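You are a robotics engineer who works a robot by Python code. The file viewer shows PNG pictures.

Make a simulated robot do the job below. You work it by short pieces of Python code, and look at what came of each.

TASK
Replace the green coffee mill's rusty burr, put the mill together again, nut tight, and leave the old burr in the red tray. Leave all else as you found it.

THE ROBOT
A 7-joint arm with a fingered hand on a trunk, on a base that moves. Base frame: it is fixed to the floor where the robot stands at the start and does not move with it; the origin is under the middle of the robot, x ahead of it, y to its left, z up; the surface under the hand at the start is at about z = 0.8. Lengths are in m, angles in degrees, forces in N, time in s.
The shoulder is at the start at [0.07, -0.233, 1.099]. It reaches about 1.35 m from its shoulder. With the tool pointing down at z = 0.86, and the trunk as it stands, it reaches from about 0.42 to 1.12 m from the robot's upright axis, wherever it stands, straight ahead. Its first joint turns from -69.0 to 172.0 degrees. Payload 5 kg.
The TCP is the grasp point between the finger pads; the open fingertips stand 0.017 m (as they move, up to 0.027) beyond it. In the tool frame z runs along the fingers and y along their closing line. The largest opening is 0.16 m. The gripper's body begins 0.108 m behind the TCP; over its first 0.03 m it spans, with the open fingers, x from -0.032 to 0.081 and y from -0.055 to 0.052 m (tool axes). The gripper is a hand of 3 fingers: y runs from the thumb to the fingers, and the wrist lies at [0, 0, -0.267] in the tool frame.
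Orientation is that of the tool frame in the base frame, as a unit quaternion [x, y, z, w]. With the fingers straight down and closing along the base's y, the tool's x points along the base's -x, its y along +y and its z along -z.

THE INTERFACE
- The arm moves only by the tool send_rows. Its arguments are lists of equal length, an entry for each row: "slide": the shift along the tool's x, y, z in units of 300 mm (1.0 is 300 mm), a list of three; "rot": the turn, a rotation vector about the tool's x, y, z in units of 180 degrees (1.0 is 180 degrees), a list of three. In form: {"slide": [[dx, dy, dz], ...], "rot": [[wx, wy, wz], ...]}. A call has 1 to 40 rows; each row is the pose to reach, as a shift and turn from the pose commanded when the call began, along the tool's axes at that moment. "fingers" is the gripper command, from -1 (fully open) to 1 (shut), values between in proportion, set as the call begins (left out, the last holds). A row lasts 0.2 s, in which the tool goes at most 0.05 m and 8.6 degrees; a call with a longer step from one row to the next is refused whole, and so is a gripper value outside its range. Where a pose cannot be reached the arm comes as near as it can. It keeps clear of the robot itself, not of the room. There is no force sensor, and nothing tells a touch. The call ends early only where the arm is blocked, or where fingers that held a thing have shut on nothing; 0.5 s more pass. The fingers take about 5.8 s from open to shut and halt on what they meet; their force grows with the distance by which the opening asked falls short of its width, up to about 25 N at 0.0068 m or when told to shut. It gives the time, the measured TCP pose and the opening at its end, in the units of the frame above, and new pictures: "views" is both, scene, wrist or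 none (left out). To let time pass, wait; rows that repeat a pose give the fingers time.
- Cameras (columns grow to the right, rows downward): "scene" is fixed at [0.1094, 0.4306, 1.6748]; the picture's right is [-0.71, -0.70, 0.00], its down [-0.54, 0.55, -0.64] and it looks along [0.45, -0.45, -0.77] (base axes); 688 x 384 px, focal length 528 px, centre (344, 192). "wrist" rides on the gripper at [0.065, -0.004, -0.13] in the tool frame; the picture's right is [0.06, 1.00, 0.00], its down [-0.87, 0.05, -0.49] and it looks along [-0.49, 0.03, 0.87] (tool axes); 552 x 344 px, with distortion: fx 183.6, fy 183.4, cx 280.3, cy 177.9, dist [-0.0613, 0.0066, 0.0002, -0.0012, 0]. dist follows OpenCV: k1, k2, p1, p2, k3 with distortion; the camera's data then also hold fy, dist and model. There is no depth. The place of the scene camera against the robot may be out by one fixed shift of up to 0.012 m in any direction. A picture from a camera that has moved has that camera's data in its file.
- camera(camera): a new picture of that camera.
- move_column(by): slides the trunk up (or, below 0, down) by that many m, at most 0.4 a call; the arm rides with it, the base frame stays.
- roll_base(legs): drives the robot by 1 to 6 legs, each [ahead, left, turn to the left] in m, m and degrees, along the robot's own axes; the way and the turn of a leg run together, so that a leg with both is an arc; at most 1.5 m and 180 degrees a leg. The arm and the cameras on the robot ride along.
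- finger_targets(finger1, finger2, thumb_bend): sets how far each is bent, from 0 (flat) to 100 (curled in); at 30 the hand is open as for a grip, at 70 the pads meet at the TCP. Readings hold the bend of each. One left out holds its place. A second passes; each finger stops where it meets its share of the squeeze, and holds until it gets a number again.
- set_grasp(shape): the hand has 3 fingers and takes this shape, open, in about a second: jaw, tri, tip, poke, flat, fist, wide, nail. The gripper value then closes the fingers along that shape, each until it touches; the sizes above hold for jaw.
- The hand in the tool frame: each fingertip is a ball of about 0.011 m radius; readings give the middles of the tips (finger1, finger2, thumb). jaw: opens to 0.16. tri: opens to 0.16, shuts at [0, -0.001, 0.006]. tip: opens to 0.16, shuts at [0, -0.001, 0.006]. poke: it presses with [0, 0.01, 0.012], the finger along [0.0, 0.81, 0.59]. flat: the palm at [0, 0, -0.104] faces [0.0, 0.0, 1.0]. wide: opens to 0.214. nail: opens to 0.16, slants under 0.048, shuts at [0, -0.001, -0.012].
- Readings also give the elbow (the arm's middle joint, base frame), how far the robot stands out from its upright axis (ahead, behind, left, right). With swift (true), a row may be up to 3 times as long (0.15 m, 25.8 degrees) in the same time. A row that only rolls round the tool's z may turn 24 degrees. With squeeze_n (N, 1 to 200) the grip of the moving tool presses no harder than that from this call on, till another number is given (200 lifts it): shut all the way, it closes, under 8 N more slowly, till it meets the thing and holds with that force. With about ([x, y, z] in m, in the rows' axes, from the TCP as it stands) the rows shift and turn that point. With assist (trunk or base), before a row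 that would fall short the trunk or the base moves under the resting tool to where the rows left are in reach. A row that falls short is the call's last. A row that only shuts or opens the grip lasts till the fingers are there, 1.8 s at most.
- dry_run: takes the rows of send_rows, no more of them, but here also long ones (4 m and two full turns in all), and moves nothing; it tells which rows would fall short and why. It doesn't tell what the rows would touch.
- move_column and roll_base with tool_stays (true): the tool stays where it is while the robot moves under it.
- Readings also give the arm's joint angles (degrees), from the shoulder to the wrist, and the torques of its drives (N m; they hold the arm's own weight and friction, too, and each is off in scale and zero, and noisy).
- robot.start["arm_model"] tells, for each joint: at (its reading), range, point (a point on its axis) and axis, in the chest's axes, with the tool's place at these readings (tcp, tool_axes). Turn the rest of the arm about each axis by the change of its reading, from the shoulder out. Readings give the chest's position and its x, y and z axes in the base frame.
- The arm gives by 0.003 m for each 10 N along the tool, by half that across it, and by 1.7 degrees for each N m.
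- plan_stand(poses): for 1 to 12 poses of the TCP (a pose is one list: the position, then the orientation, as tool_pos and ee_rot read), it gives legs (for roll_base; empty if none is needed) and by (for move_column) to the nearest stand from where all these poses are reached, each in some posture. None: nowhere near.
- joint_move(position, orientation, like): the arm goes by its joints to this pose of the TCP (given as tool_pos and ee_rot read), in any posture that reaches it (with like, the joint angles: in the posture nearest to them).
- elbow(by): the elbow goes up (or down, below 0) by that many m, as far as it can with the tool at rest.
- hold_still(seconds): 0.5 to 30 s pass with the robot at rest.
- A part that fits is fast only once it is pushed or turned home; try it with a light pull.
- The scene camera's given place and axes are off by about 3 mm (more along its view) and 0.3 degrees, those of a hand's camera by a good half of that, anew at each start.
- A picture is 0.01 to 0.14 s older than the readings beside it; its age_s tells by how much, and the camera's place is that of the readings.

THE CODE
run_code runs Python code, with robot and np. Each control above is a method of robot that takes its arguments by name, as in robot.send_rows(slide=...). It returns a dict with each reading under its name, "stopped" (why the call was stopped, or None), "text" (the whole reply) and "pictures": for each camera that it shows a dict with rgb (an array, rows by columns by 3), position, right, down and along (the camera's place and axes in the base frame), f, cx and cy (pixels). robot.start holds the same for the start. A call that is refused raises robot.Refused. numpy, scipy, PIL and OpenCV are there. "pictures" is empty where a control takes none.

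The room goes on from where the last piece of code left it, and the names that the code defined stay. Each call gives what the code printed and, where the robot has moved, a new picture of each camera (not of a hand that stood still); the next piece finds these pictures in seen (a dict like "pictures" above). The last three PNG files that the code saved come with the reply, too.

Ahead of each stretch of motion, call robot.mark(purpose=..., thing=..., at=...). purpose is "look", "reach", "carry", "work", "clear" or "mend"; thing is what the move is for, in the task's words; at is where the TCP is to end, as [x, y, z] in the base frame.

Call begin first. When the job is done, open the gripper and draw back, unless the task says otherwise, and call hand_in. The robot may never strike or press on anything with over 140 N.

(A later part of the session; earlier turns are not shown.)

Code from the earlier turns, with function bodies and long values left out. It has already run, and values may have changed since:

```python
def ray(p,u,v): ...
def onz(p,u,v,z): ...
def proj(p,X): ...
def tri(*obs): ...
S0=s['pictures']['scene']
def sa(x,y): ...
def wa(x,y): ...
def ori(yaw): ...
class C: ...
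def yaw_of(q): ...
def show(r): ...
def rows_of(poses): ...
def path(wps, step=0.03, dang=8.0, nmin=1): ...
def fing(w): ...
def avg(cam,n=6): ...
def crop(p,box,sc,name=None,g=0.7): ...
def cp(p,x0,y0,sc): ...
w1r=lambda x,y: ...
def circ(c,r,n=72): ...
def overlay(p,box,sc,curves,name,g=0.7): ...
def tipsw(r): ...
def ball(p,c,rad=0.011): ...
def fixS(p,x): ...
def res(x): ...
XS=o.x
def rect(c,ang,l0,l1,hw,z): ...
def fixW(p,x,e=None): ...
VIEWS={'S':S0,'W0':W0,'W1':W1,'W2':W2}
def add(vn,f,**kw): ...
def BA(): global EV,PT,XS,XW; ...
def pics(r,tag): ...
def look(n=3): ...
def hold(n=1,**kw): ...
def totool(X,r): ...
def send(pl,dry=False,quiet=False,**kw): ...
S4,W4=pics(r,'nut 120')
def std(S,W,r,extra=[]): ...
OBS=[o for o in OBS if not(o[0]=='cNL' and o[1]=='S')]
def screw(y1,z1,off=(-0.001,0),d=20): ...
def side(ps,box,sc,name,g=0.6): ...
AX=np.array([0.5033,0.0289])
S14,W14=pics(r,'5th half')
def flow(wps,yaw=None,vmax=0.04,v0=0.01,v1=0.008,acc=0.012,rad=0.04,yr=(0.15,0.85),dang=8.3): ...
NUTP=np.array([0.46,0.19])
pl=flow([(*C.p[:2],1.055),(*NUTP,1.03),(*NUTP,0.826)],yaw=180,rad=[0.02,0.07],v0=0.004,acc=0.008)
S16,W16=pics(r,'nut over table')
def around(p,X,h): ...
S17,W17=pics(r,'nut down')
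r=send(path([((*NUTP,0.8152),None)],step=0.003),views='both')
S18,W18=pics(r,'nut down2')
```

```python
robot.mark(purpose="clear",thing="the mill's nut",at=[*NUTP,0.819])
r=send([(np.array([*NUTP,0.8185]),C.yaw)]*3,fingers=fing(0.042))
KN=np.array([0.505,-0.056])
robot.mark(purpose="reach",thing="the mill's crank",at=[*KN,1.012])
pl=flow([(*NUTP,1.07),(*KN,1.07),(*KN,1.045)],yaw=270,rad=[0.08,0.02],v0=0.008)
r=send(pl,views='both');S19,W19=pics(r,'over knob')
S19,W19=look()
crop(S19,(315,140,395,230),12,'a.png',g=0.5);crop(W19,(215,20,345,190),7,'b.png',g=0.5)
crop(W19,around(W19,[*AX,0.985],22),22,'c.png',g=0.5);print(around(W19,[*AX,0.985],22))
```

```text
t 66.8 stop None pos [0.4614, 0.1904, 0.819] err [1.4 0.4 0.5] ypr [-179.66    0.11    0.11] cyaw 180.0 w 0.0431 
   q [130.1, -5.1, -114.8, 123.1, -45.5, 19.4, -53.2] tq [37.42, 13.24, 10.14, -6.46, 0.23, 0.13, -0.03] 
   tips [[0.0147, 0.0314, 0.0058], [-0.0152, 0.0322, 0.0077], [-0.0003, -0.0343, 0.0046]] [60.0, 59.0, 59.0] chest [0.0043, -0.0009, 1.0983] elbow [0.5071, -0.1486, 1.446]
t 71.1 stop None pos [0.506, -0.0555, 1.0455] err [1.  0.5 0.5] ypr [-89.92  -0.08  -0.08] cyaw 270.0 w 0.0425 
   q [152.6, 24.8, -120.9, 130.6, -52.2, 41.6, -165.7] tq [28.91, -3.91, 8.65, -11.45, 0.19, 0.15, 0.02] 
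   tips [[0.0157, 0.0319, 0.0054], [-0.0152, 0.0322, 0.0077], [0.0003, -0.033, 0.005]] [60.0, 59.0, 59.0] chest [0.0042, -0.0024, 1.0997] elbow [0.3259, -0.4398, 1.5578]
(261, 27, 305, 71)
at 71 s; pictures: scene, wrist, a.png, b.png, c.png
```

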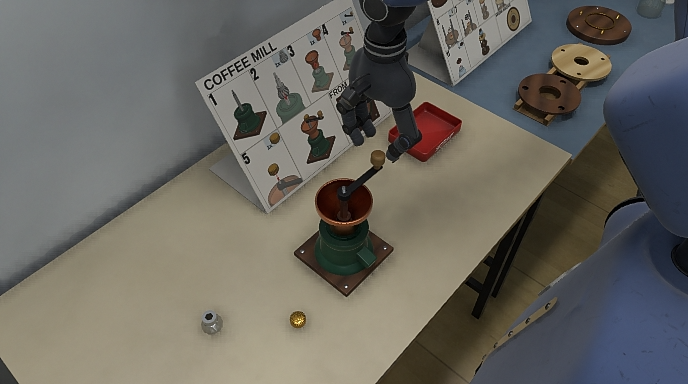

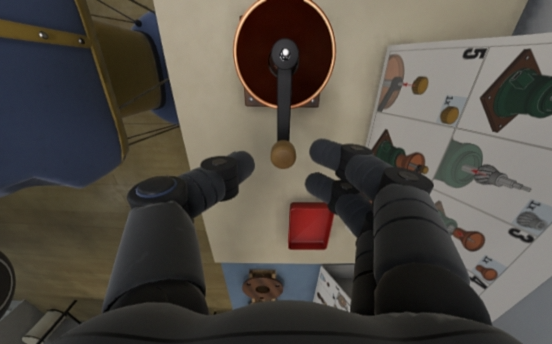

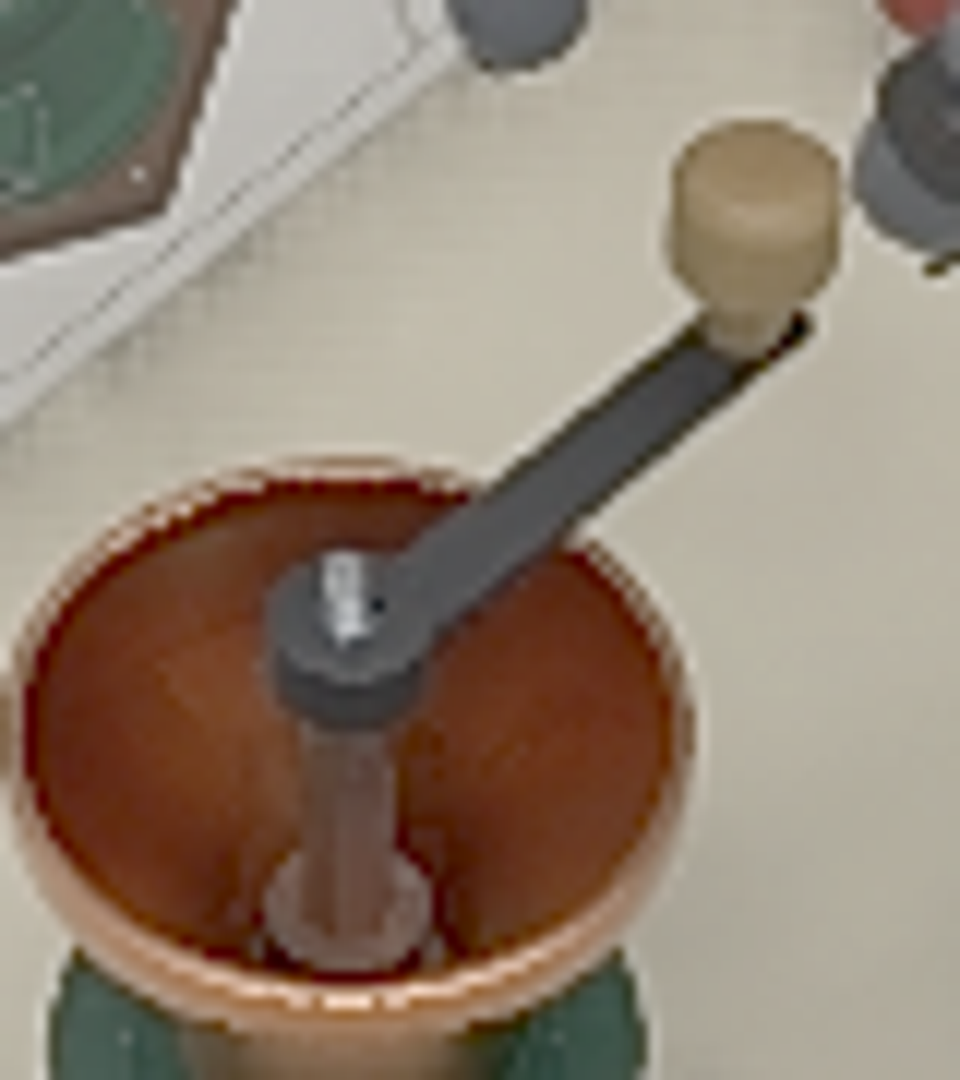

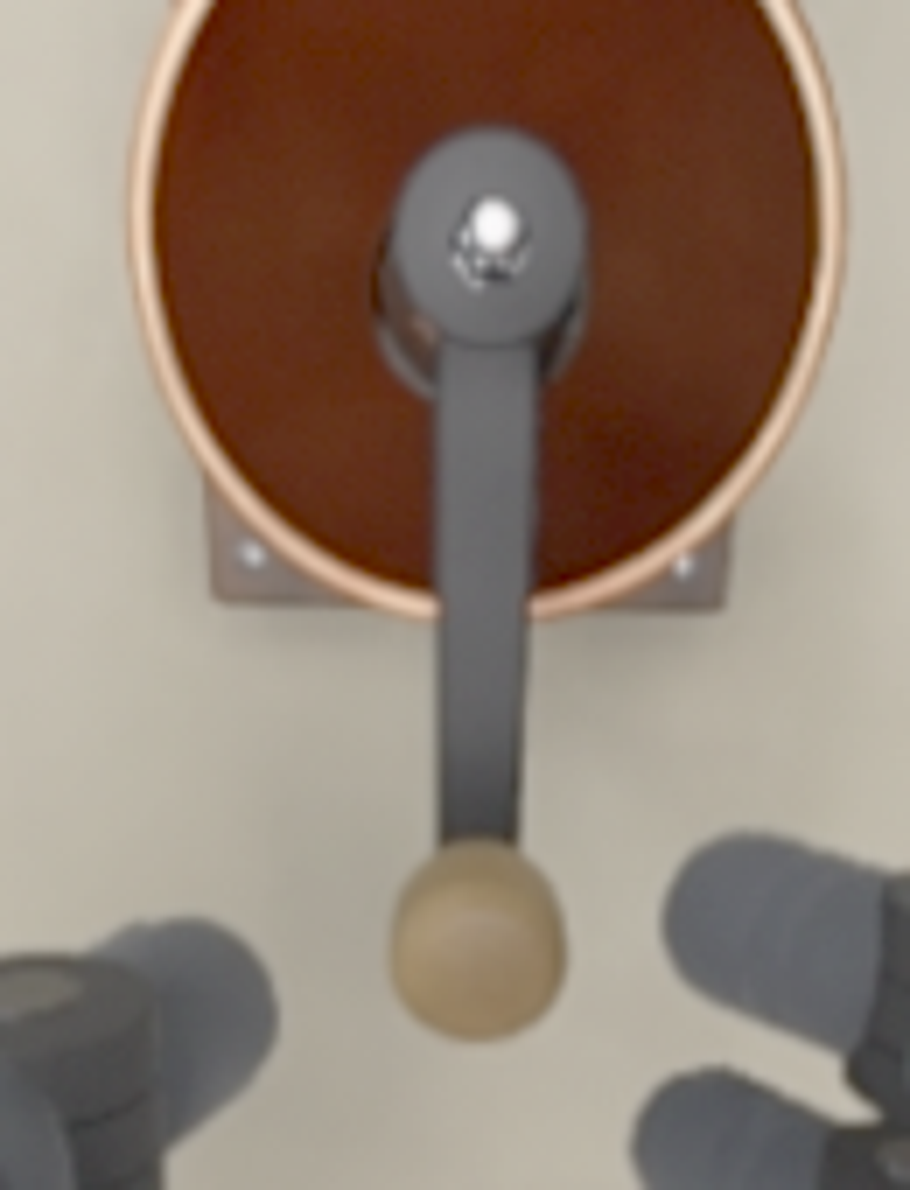

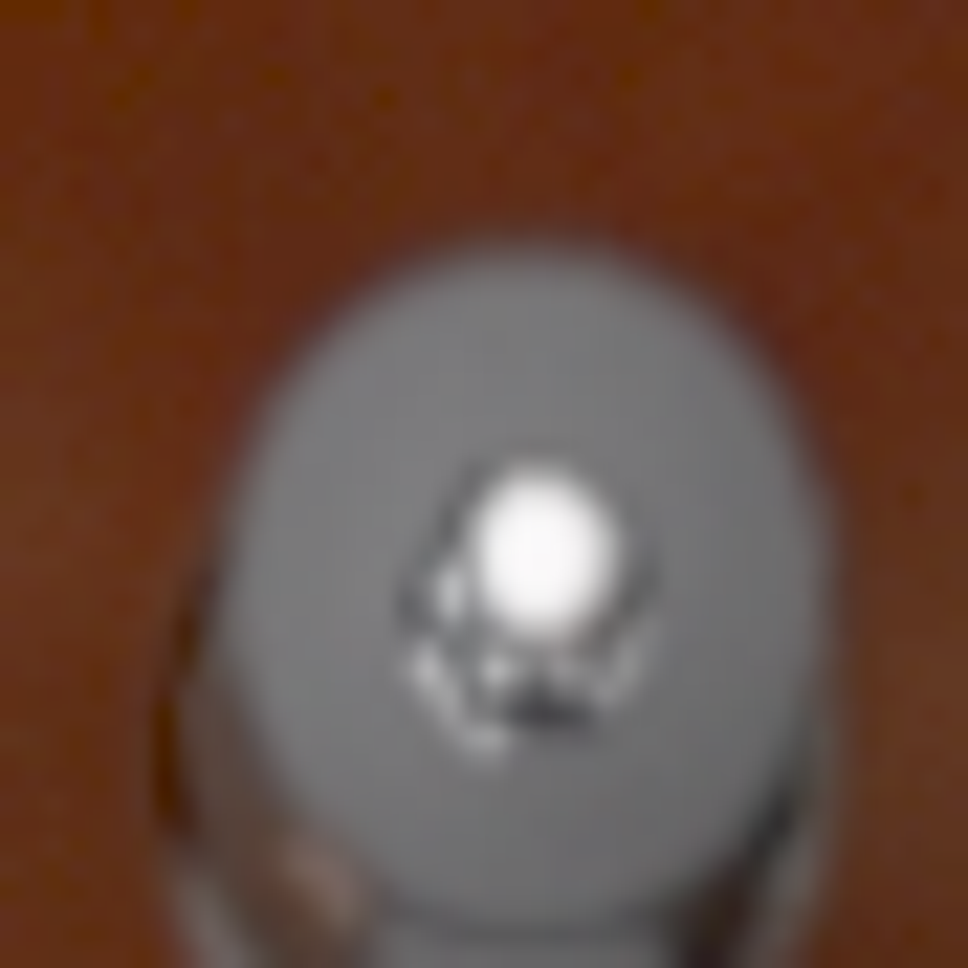

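```python
VIEWS['W19']=avg('wrist',3)
sc19=cp(S0,315,140,12);w19=cp(W19,215,20,7);w19c=cp(W19,261,27,22)
add('S',sc19,stud=(343,562),hub=(347,614))
add('W19',w19c,stud=(541,547),hub=(526,590))
add('W19',w19,sNR=(251,553),sFR=(683,564),cNR=(213,603))
add('W4',cp(W4,210,50,6),sFR=(150,342))
def blob(p,X,h=4):
    u,v=proj(p,X)[0];u0,v0=int(round(u)),int(round(v))
    a=p['rgb'][v0-h:v0+h+1,u0-h:u0+h+1,2].astype(float);a=np.clip(a-np.median(a)-8,0,None)**0.5
    yy,xx=np.mgrid[-h:h+1,-h:h+1];return u0+(a*xx).sum()/a.sum(),v0+(a*yy).sum()/a.sum(),u,v
for vn,ks,h in [('W5',['sNL','sFL'],4),('W8',['sFR','sNR'],4),('W16',['sFL'],11)]:
    p=fixW(VIEWS[vn],XW)
    for k in ks:
        b=blob(p,PT.get(k,[0.5616,-0.026,0.8125]),h);print(vn,k,np.round(b,1));OBS.append((k,vn,b[0],b[1]))
BA()
S19=fixS(avg('scene'),XS);W19=EV['W19']
print('knobtop',tri(cp(S19,315,140,12)(756,178),cp(W19,215,20,7)(477,968)))
def prof(c,zs): return [circ([c[0],c[1],z],rr) for z,rr in zs]
cv=prof(PT['hub'],[(0.986,0.012),(0.976,0.012),(0.964,0.05)])+prof([0.505,-0.056],[(1.016,0.010),(1.008,0.013),(0.998,0.011),(0.986,0.006)])
overlay(S19,(315,140,395,230),12,cv,'a.png',g=0.5);overlay(W19,(215,20,345,190),7,cv,'b.png',g=0.5);
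```

```text
W5 sNL [244.9  82.9 244.9  82.4]
W5 sFL [316.2  84.6 316.   84.1]
W8 sFR [259.1  72.1 259.3  72.3]
W8 sNR [324.6  99.3 324.  100.1]
W16 sFL [439.9  36.2 440.9  37.7]
XS [-4.4 -0.6 -0.5 -0.4  2.1  1.2] XW [ 0.5 -0.  -0.1 -0.9 -1.5  1.4] [0.7 1.  1.6 1.9 1.9 1.9] rms 0.57
burr [0.5627 0.2991 0.8307] [0.7 0.7 2.1]
cFL [0.5689 0.099  0.8083] [0.7 0.5 2.6]
cNL [0.4308 0.0938 0.8049] [0.4 0.4 2.2]
cNR [ 0.4375 -0.0452  0.8079] [0.4 0.5 2.3]
hub [0.504  0.0264 0.9879] [0.6 0.5 2.2]
nut [0.5035 0.0279 0.9999] [0.6 0.8 2.3]
sFL [0.5572 0.0871 0.8108] [0.5 0.5 2.1]
sFR [ 0.5619 -0.0268  0.8135] [0.9 0.5 4.5]
sNL [0.443  0.082  0.8111] [0.4 0.4 2.2]
sNR [ 0.4487 -0.0322  0.8114] [0.4 0.4 2.3]
stud [0.5044 0.0267 0.9992] [0.6 0.5 2.1]
W0 [0.  0.1 0.1 0.4 0.2 1.2]
W1 [ 0.1 -0.5  0.2 -1.2 -0.2 -1.9]
W2 [ 0.4 -0.4  0.2 -1.3 -1.7  1.1]
W3 [-0.1  0.3 -0.3 -0.5 -0.2  0.1]
W4 [-0.1 -0.2  0.2 -0.6  0.1  0. ]
W5 [ 0.1  0.1 -0.   0.3 -0.2  0. ]
W8 [ 0.   0.  -0.1  0.1 -0.  -1.1]
W16 [-0.3 -0.1 -0.   0.   0.2 -0.7]
W19 [-0.   0.7 -0.2  2.2  0.4  0.3]
knobtop (array([ 0.5085, -0.0633,  1.0068]), [0.0007, 0.0007])
at 71 s; pictures: a.png, b.png
```

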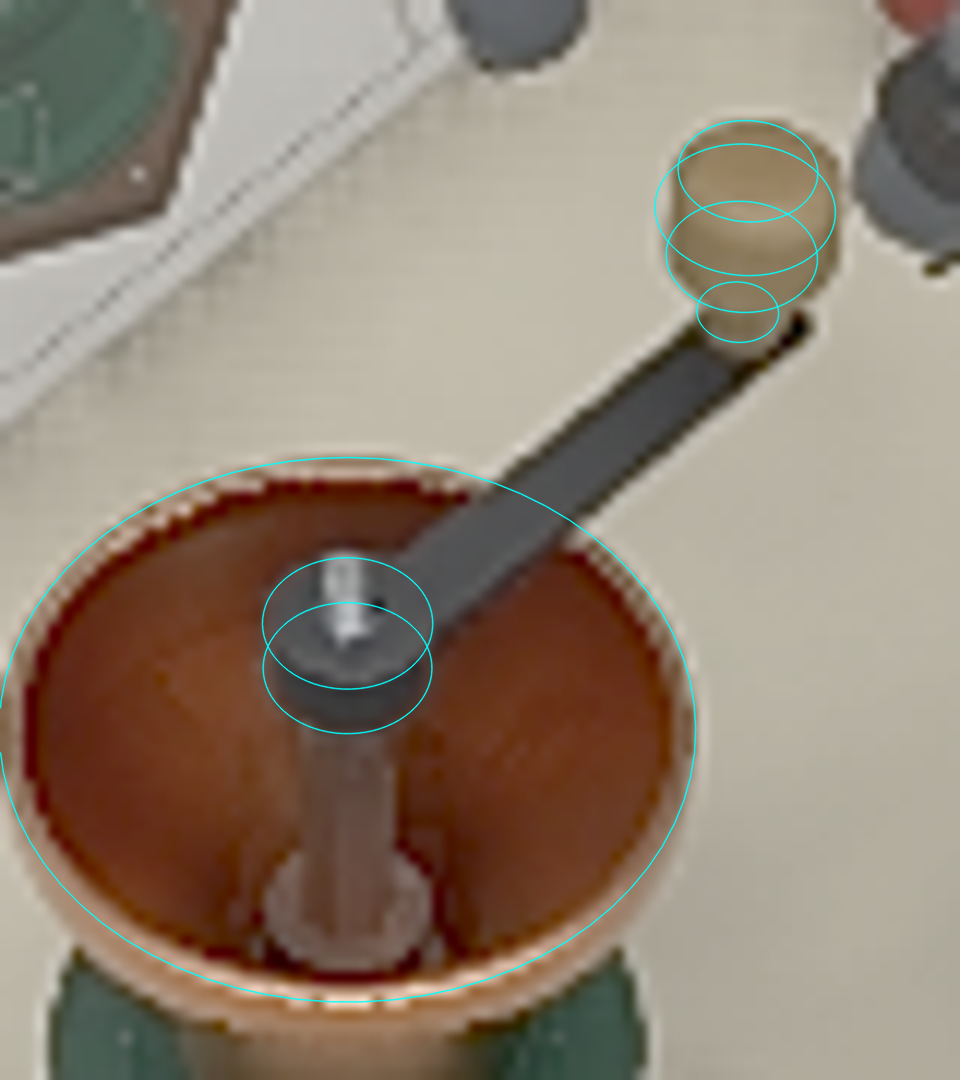

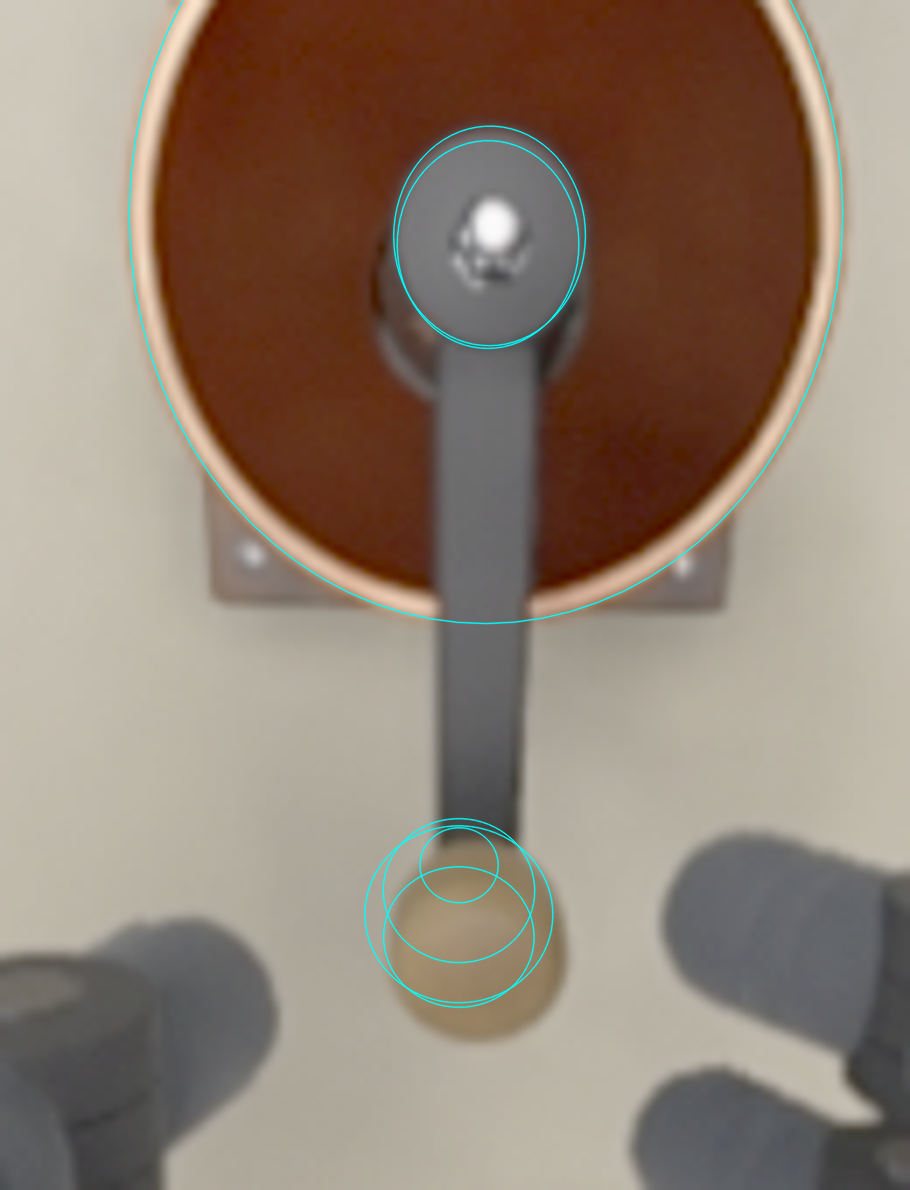

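```python
r=send(path([((0.5058,-0.0608,1.025),None,0.012),((0.5058,-0.0608,1.0095),None,0.008)]),fingers=fing(0.033),views='both');S20,W20=pics(r,'around knob')
kc=[0.5073,-0.061]
cv=prof(PT['hub'],[(0.986,0.012),(0.964,0.05)])+prof(kc,[(1.014,0.010),(1.006,0.0125),(0.996,0.011),(0.984,0.006)])
overlay(S20,(315,125,415,225),10,cv+[ball(S20,c,0.0095) for c in tipsw(r)],'a.png',g=0.5);overlay(W20,(215,20,345,200),7,cv,'b.png',g=0.5);
```

```text
t 72.3 stop None pos [0.5061, -0.0597, 1.0102] err [0.3 1.1 0.7] ypr [-89.84  -0.08  -0.08] cyaw 270.0 w 0.0323 
   q [150.5, 24.6, -122.4, 132.4, -50.8, 37.5, -164.8] tq [29.63, -4.85, 8.75, -10.64, 0.13, 0.18, 0.02] 
   tips [[0.0149, 0.0267, 0.0063], [-0.0149, 0.0255, 0.0061], [0.0003, -0.0277, 0.0054]] [62.0, 62.0, 62.0] chest [0.0043, -0.0042, 1.0982] elbow [0.3451, -0.4386, 1.5451]
at 72 s; pictures: scene, wrist, a.png, b.png
```

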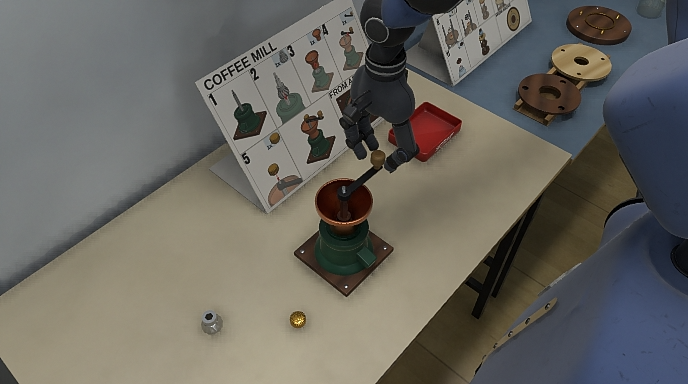

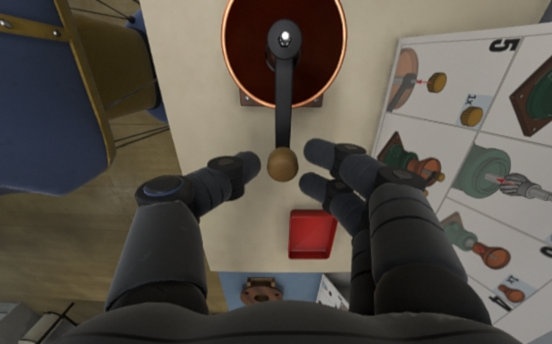

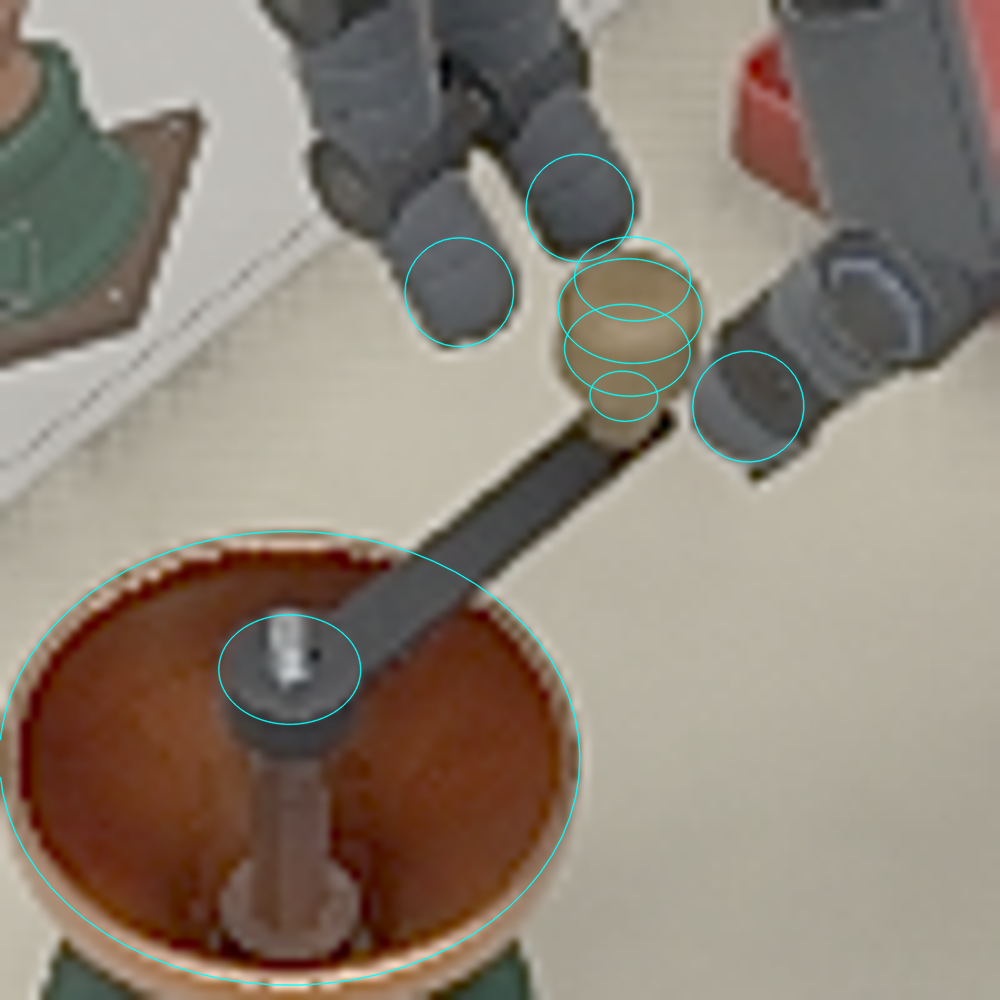

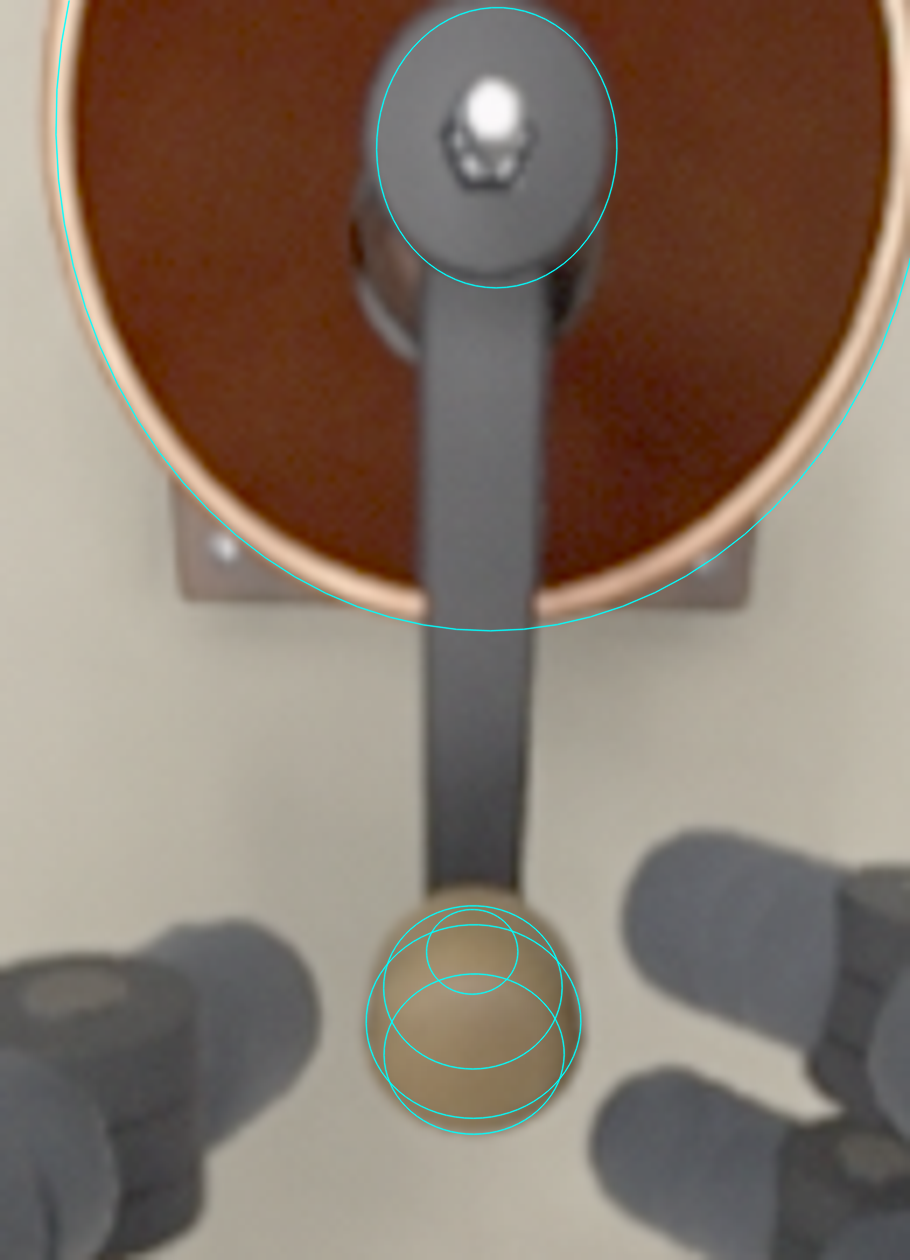

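```python
r=send([(np.array([0.5058,-0.0608,1.0082]),270)]*2,fingers=fing(0.028),quiet=True)
r=hold(1,fingers=1.0,views='both');S21,W21=pics(r,'knob gripped');R21=r
robot.mark(purpose="carry",thing="the mill's crank",at=[0.55,-0.2,0.835])
r=send(path([(C.p+[0,0,0.006],None)],step=0.002),views='both');S22,W22=pics(r,'crank lift')
side([S20,S21,S22],(325,135,405,215),7,'a.png',g=0.5);side([W20,W21,W22],(245,10,325,200),6,'b.png',g=0.5)
```

```text
t 74.7 stop None pos [0.5065, -0.0603, 1.0083] err [0.7 0.5 0.1] ypr [-89.84  -0.08  -0.08] cyaw 270 w 0.014 
   q [150.4, 24.6, -122.4, 132.5, -50.9, 37.4, -164.8] tq [30.34, -4.06, 8.51, -10.89, 0.1, 0.09, -0.01] 
   tips [[0.0152, 0.0156, 0.0068], [-0.0144, 0.0178, 0.0066], [0.0, -0.0165, 0.0036]] [68.0, 66.0, 67.0] chest [0.0041, -0.0041, 1.0977] elbow [0.3477, -0.4398, 1.5435]
t 75.8 stop None pos [0.5073, -0.0592, 1.0141] err [ 1.5  1.6 -0.1] ypr [-89.92  -0.08  -0.08] cyaw 270.0 w 0.0138 
   q [150.7, 24.7, -122.2, 132.2, -51.1, 38.1, -165.0] tq [29.61, -4.55, 8.8, -11.45, 0.22, 0.02, 0.0] 
   tips [[0.0146, 0.0139, 0.0047], [-0.0144, 0.0178, 0.0066], [0.0, -0.0165, 0.0036]] [69.0, 66.0, 67.0] chest [0.0041, -0.0042, 1.0977] elbow [0.3414, -0.4385, 1.5488]
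at 76 s; pictures: scene, wrist, a.png, b.png
```

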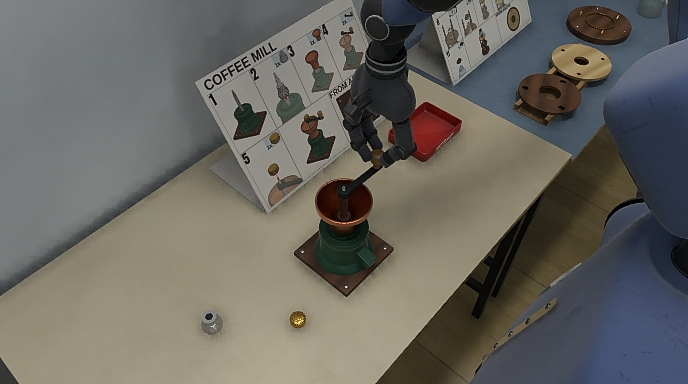

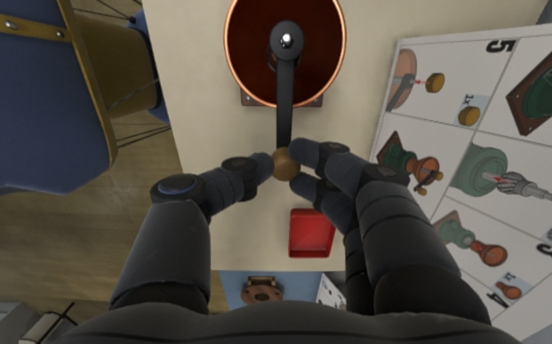

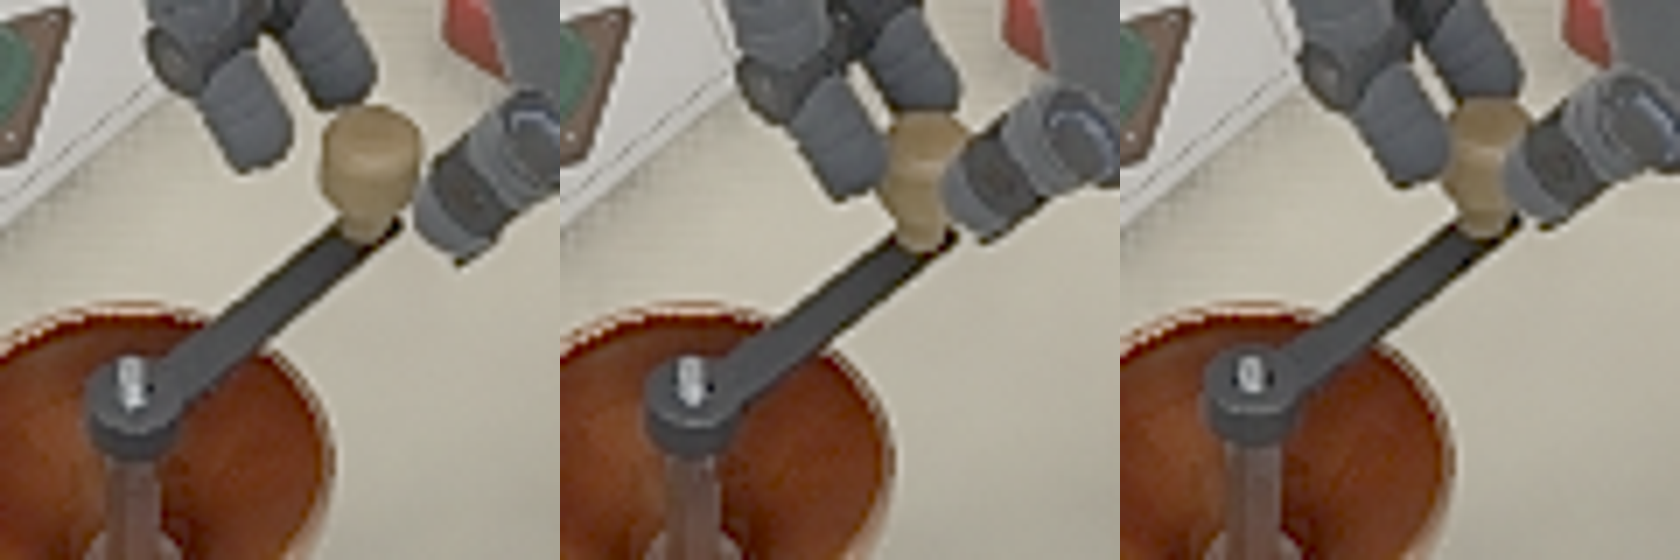

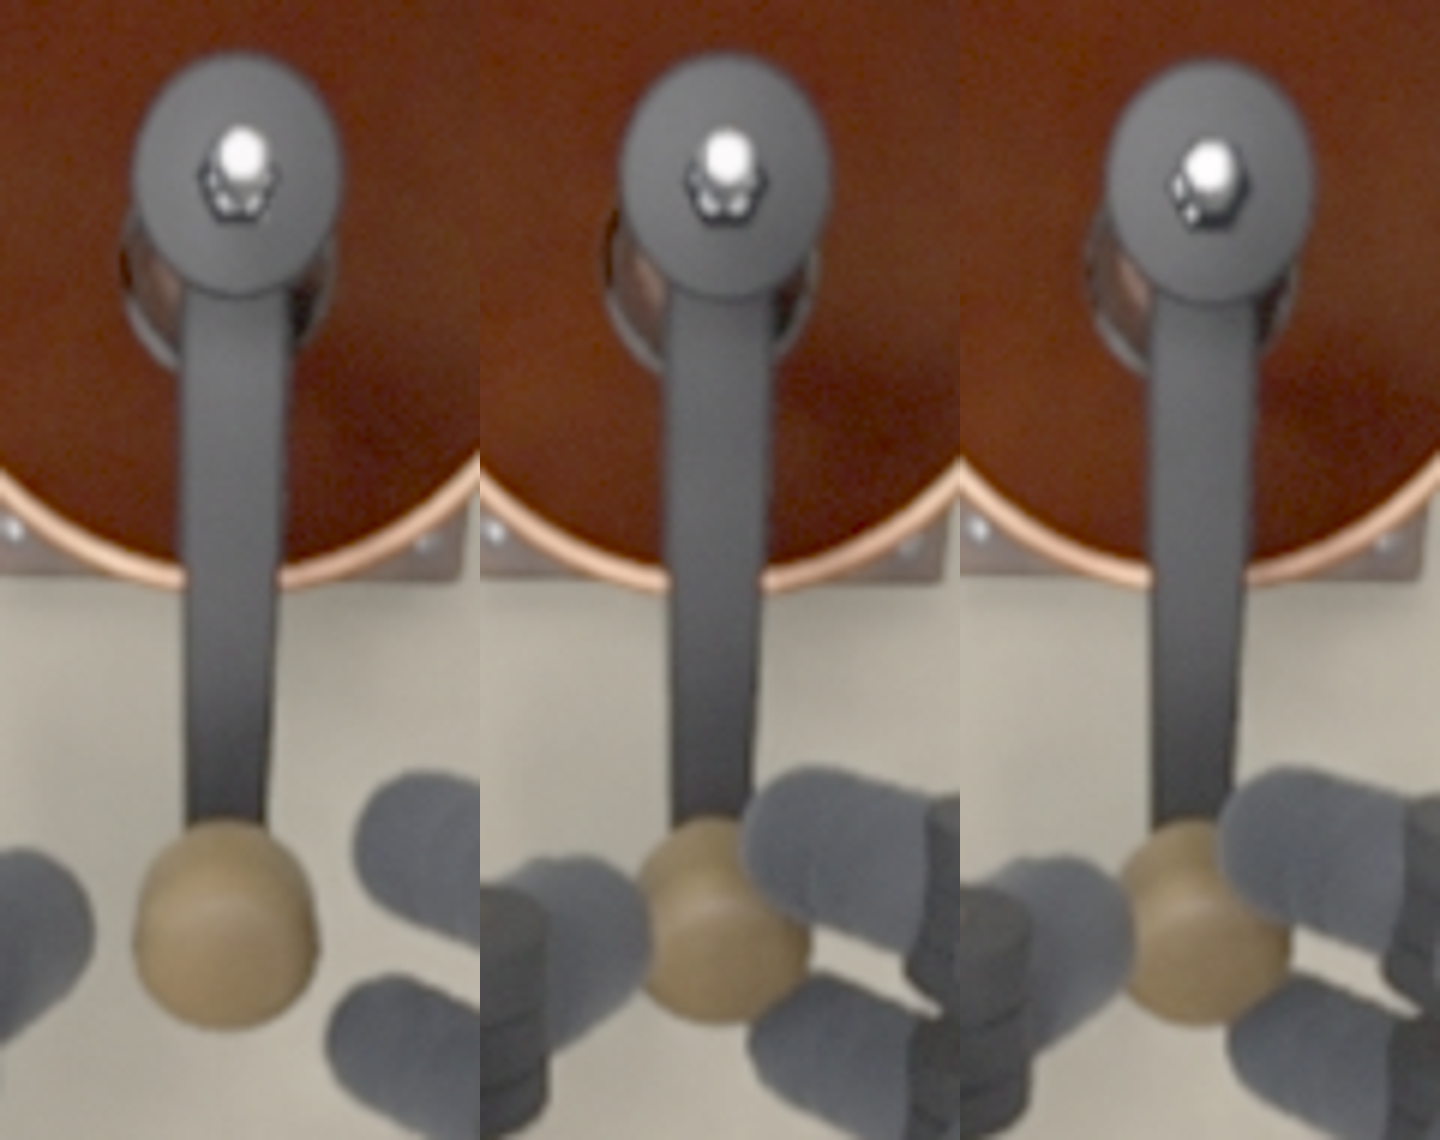

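```python
r=send(path([(C.p+[0,0,0.024],None)],step=0.004),views='both');S23,W23=pics(r,'crank off');R23=r
side([S22,S23],(325,125,405,215),8,'a.png',g=0.5);side([W22,W23],(255,10,315,80),12,'b.png',g=0.5)
```

```text
t 77.5 stop None pos [0.5053, -0.0599, 1.0394] err [-0.5  0.9  1.2] ypr [-89.84  -0.08  -0.08] cyaw 270.0 w 0.0138 
   q [151.6, 25.6, -120.3, 131.0, -53.4, 40.9, -166.1] tq [29.42, -5.28, 9.07, -11.62, 0.16, 0.22, 0.04] 
   tips [[0.0146, 0.0139, 0.0047], [-0.0144, 0.0178, 0.0066], [0.0, -0.0165, 0.0036]] [69.0, 67.0, 67.0] chest [0.0044, -0.0034, 1.0987] elbow [0.334, -0.4475, 1.5469]
at 77 s; pictures: scene, wrist, a.png, b.png
```

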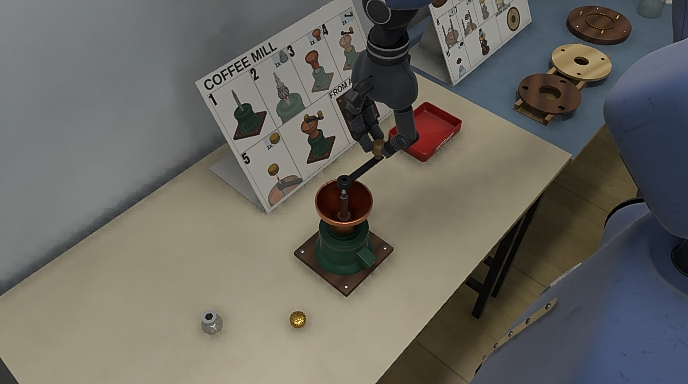

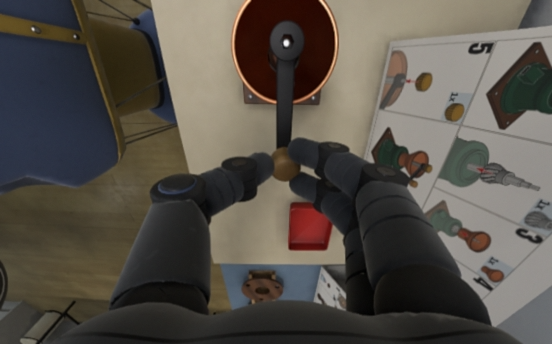

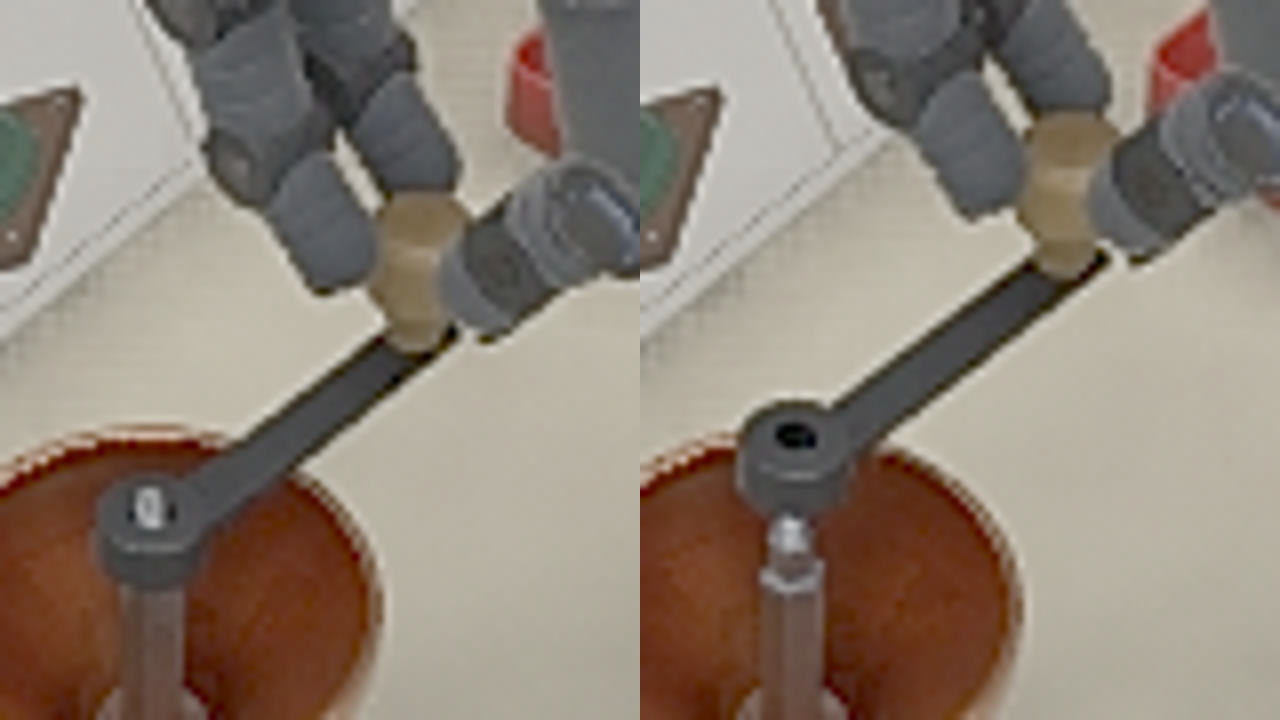

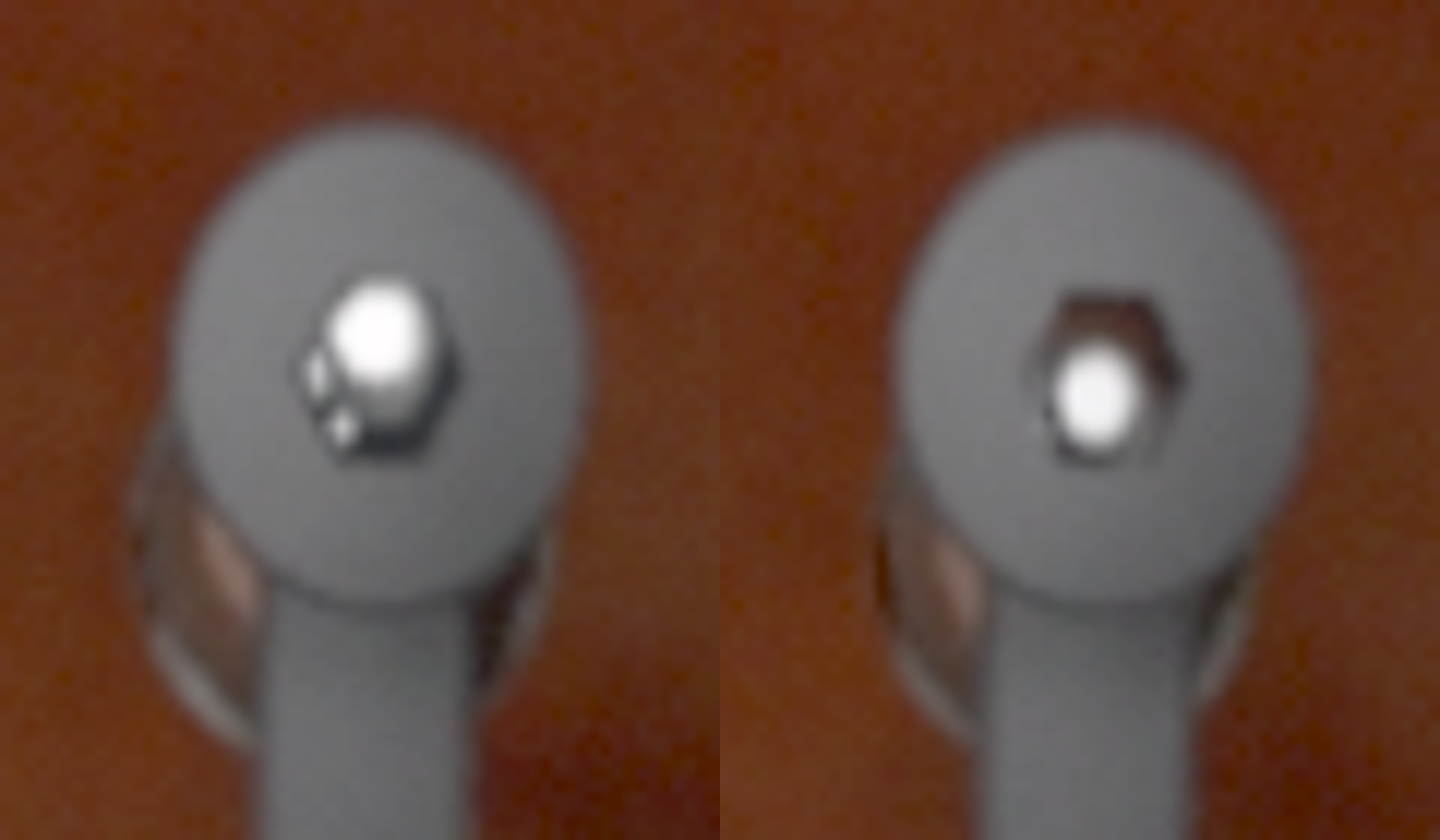

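```python
CRP=np.array([0.56,-0.2])
pl=flow([(*CRP,1.05),(*CRP,0.843)],yaw=265,rad=[0.05],v0=0.008,acc=0.008,v1=0.006)
d=send(pl,dry=True)
if d['text'].startswith('every'):
    r=send(pl,views='both');S24,W24=pics(r,'crank over table')
    crop(S24,around(S24,C.p+[0,0.04,-0.02],45),10,'a.png');side([W23,W24],(245,10,325,200),6,'b.png',g=0.5)
```

```text
would fall short: row 5, 6, 7, 8, 9, 10, 11, 12, 13, 14, 15, 16 (row 5: joint 3, 7 at its end (1 is at the shoulder); short by 0.006 m and 0.0 degrees; the last pose is in reach with the trunk moved by -0.25 m; with assist the robot looks for a place from which the rows are in reach)
fingertips at the last pose, as now bent (base frame): [[0.576, -0.185, 0.839], [0.577, -0.216, 0.838], [0.544, -0.198, 0.84]]
at 77 s; pictures: scene, wrist
```

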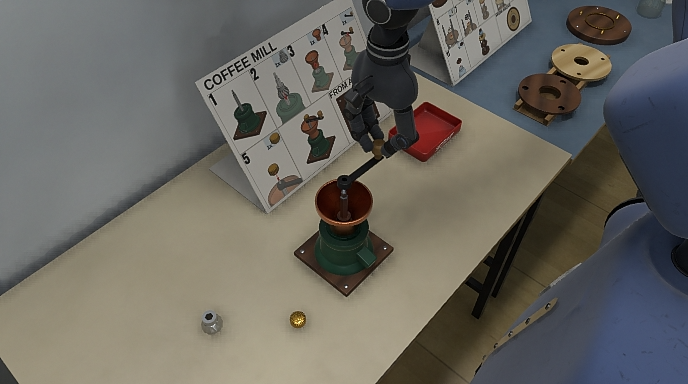

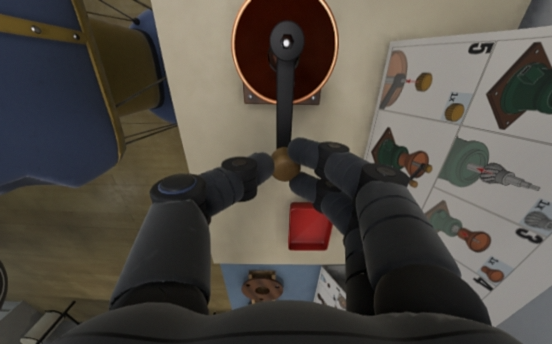

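```python
CRP=np.array([0.55,-0.195])
pl=flow([(*CRP,1.05),(*CRP,0.843)],yaw=238,rad=[0.05],v0=0.008,acc=0.008,v1=0.006,yr=(0.03,0.45))
d=send(pl,dry=True)
if d['text'].startswith('every'):
    r=send(pl,views='both');S24,W24=pics(r,'crank over table')
    crop(S24,around(S24,C.p+[0,0.04,-0.02],45),10,'a.png');side([W23,W24],(245,10,325,200),6,'b.png',g=0.5)
```

```text
every row is in reach
fingertips at the last pose, as now bent (base frame): [[0.57, -0.189, 0.839], [0.558, -0.216, 0.838], [0.536, -0.185, 0.84]]
t 80.9 stop None pos [0.5503, -0.1942, 0.8445] err [0.3 0.8 1.5] ypr [-121.59   -0.14    0.21] cyaw 238.0 w 0.0138 
   q [129.9, 40.0, -124.9, 135.0, -64.3, 15.7, -149.0] tq [36.64, -10.72, 12.11, -5.33, 0.37, 0.04, -0.04] 
   tips [[0.0146, 0.0139, 0.0047], [-0.0144, 0.0178, 0.0066], [0.0, -0.0165, 0.0036]] [69.0, 67.0, 67.0] chest [0.0049, -0.0048, 1.1001] elbow [0.4295, -0.5696, 1.3725]
at 81 s; pictures: scene, wrist, a.png, b.png
```

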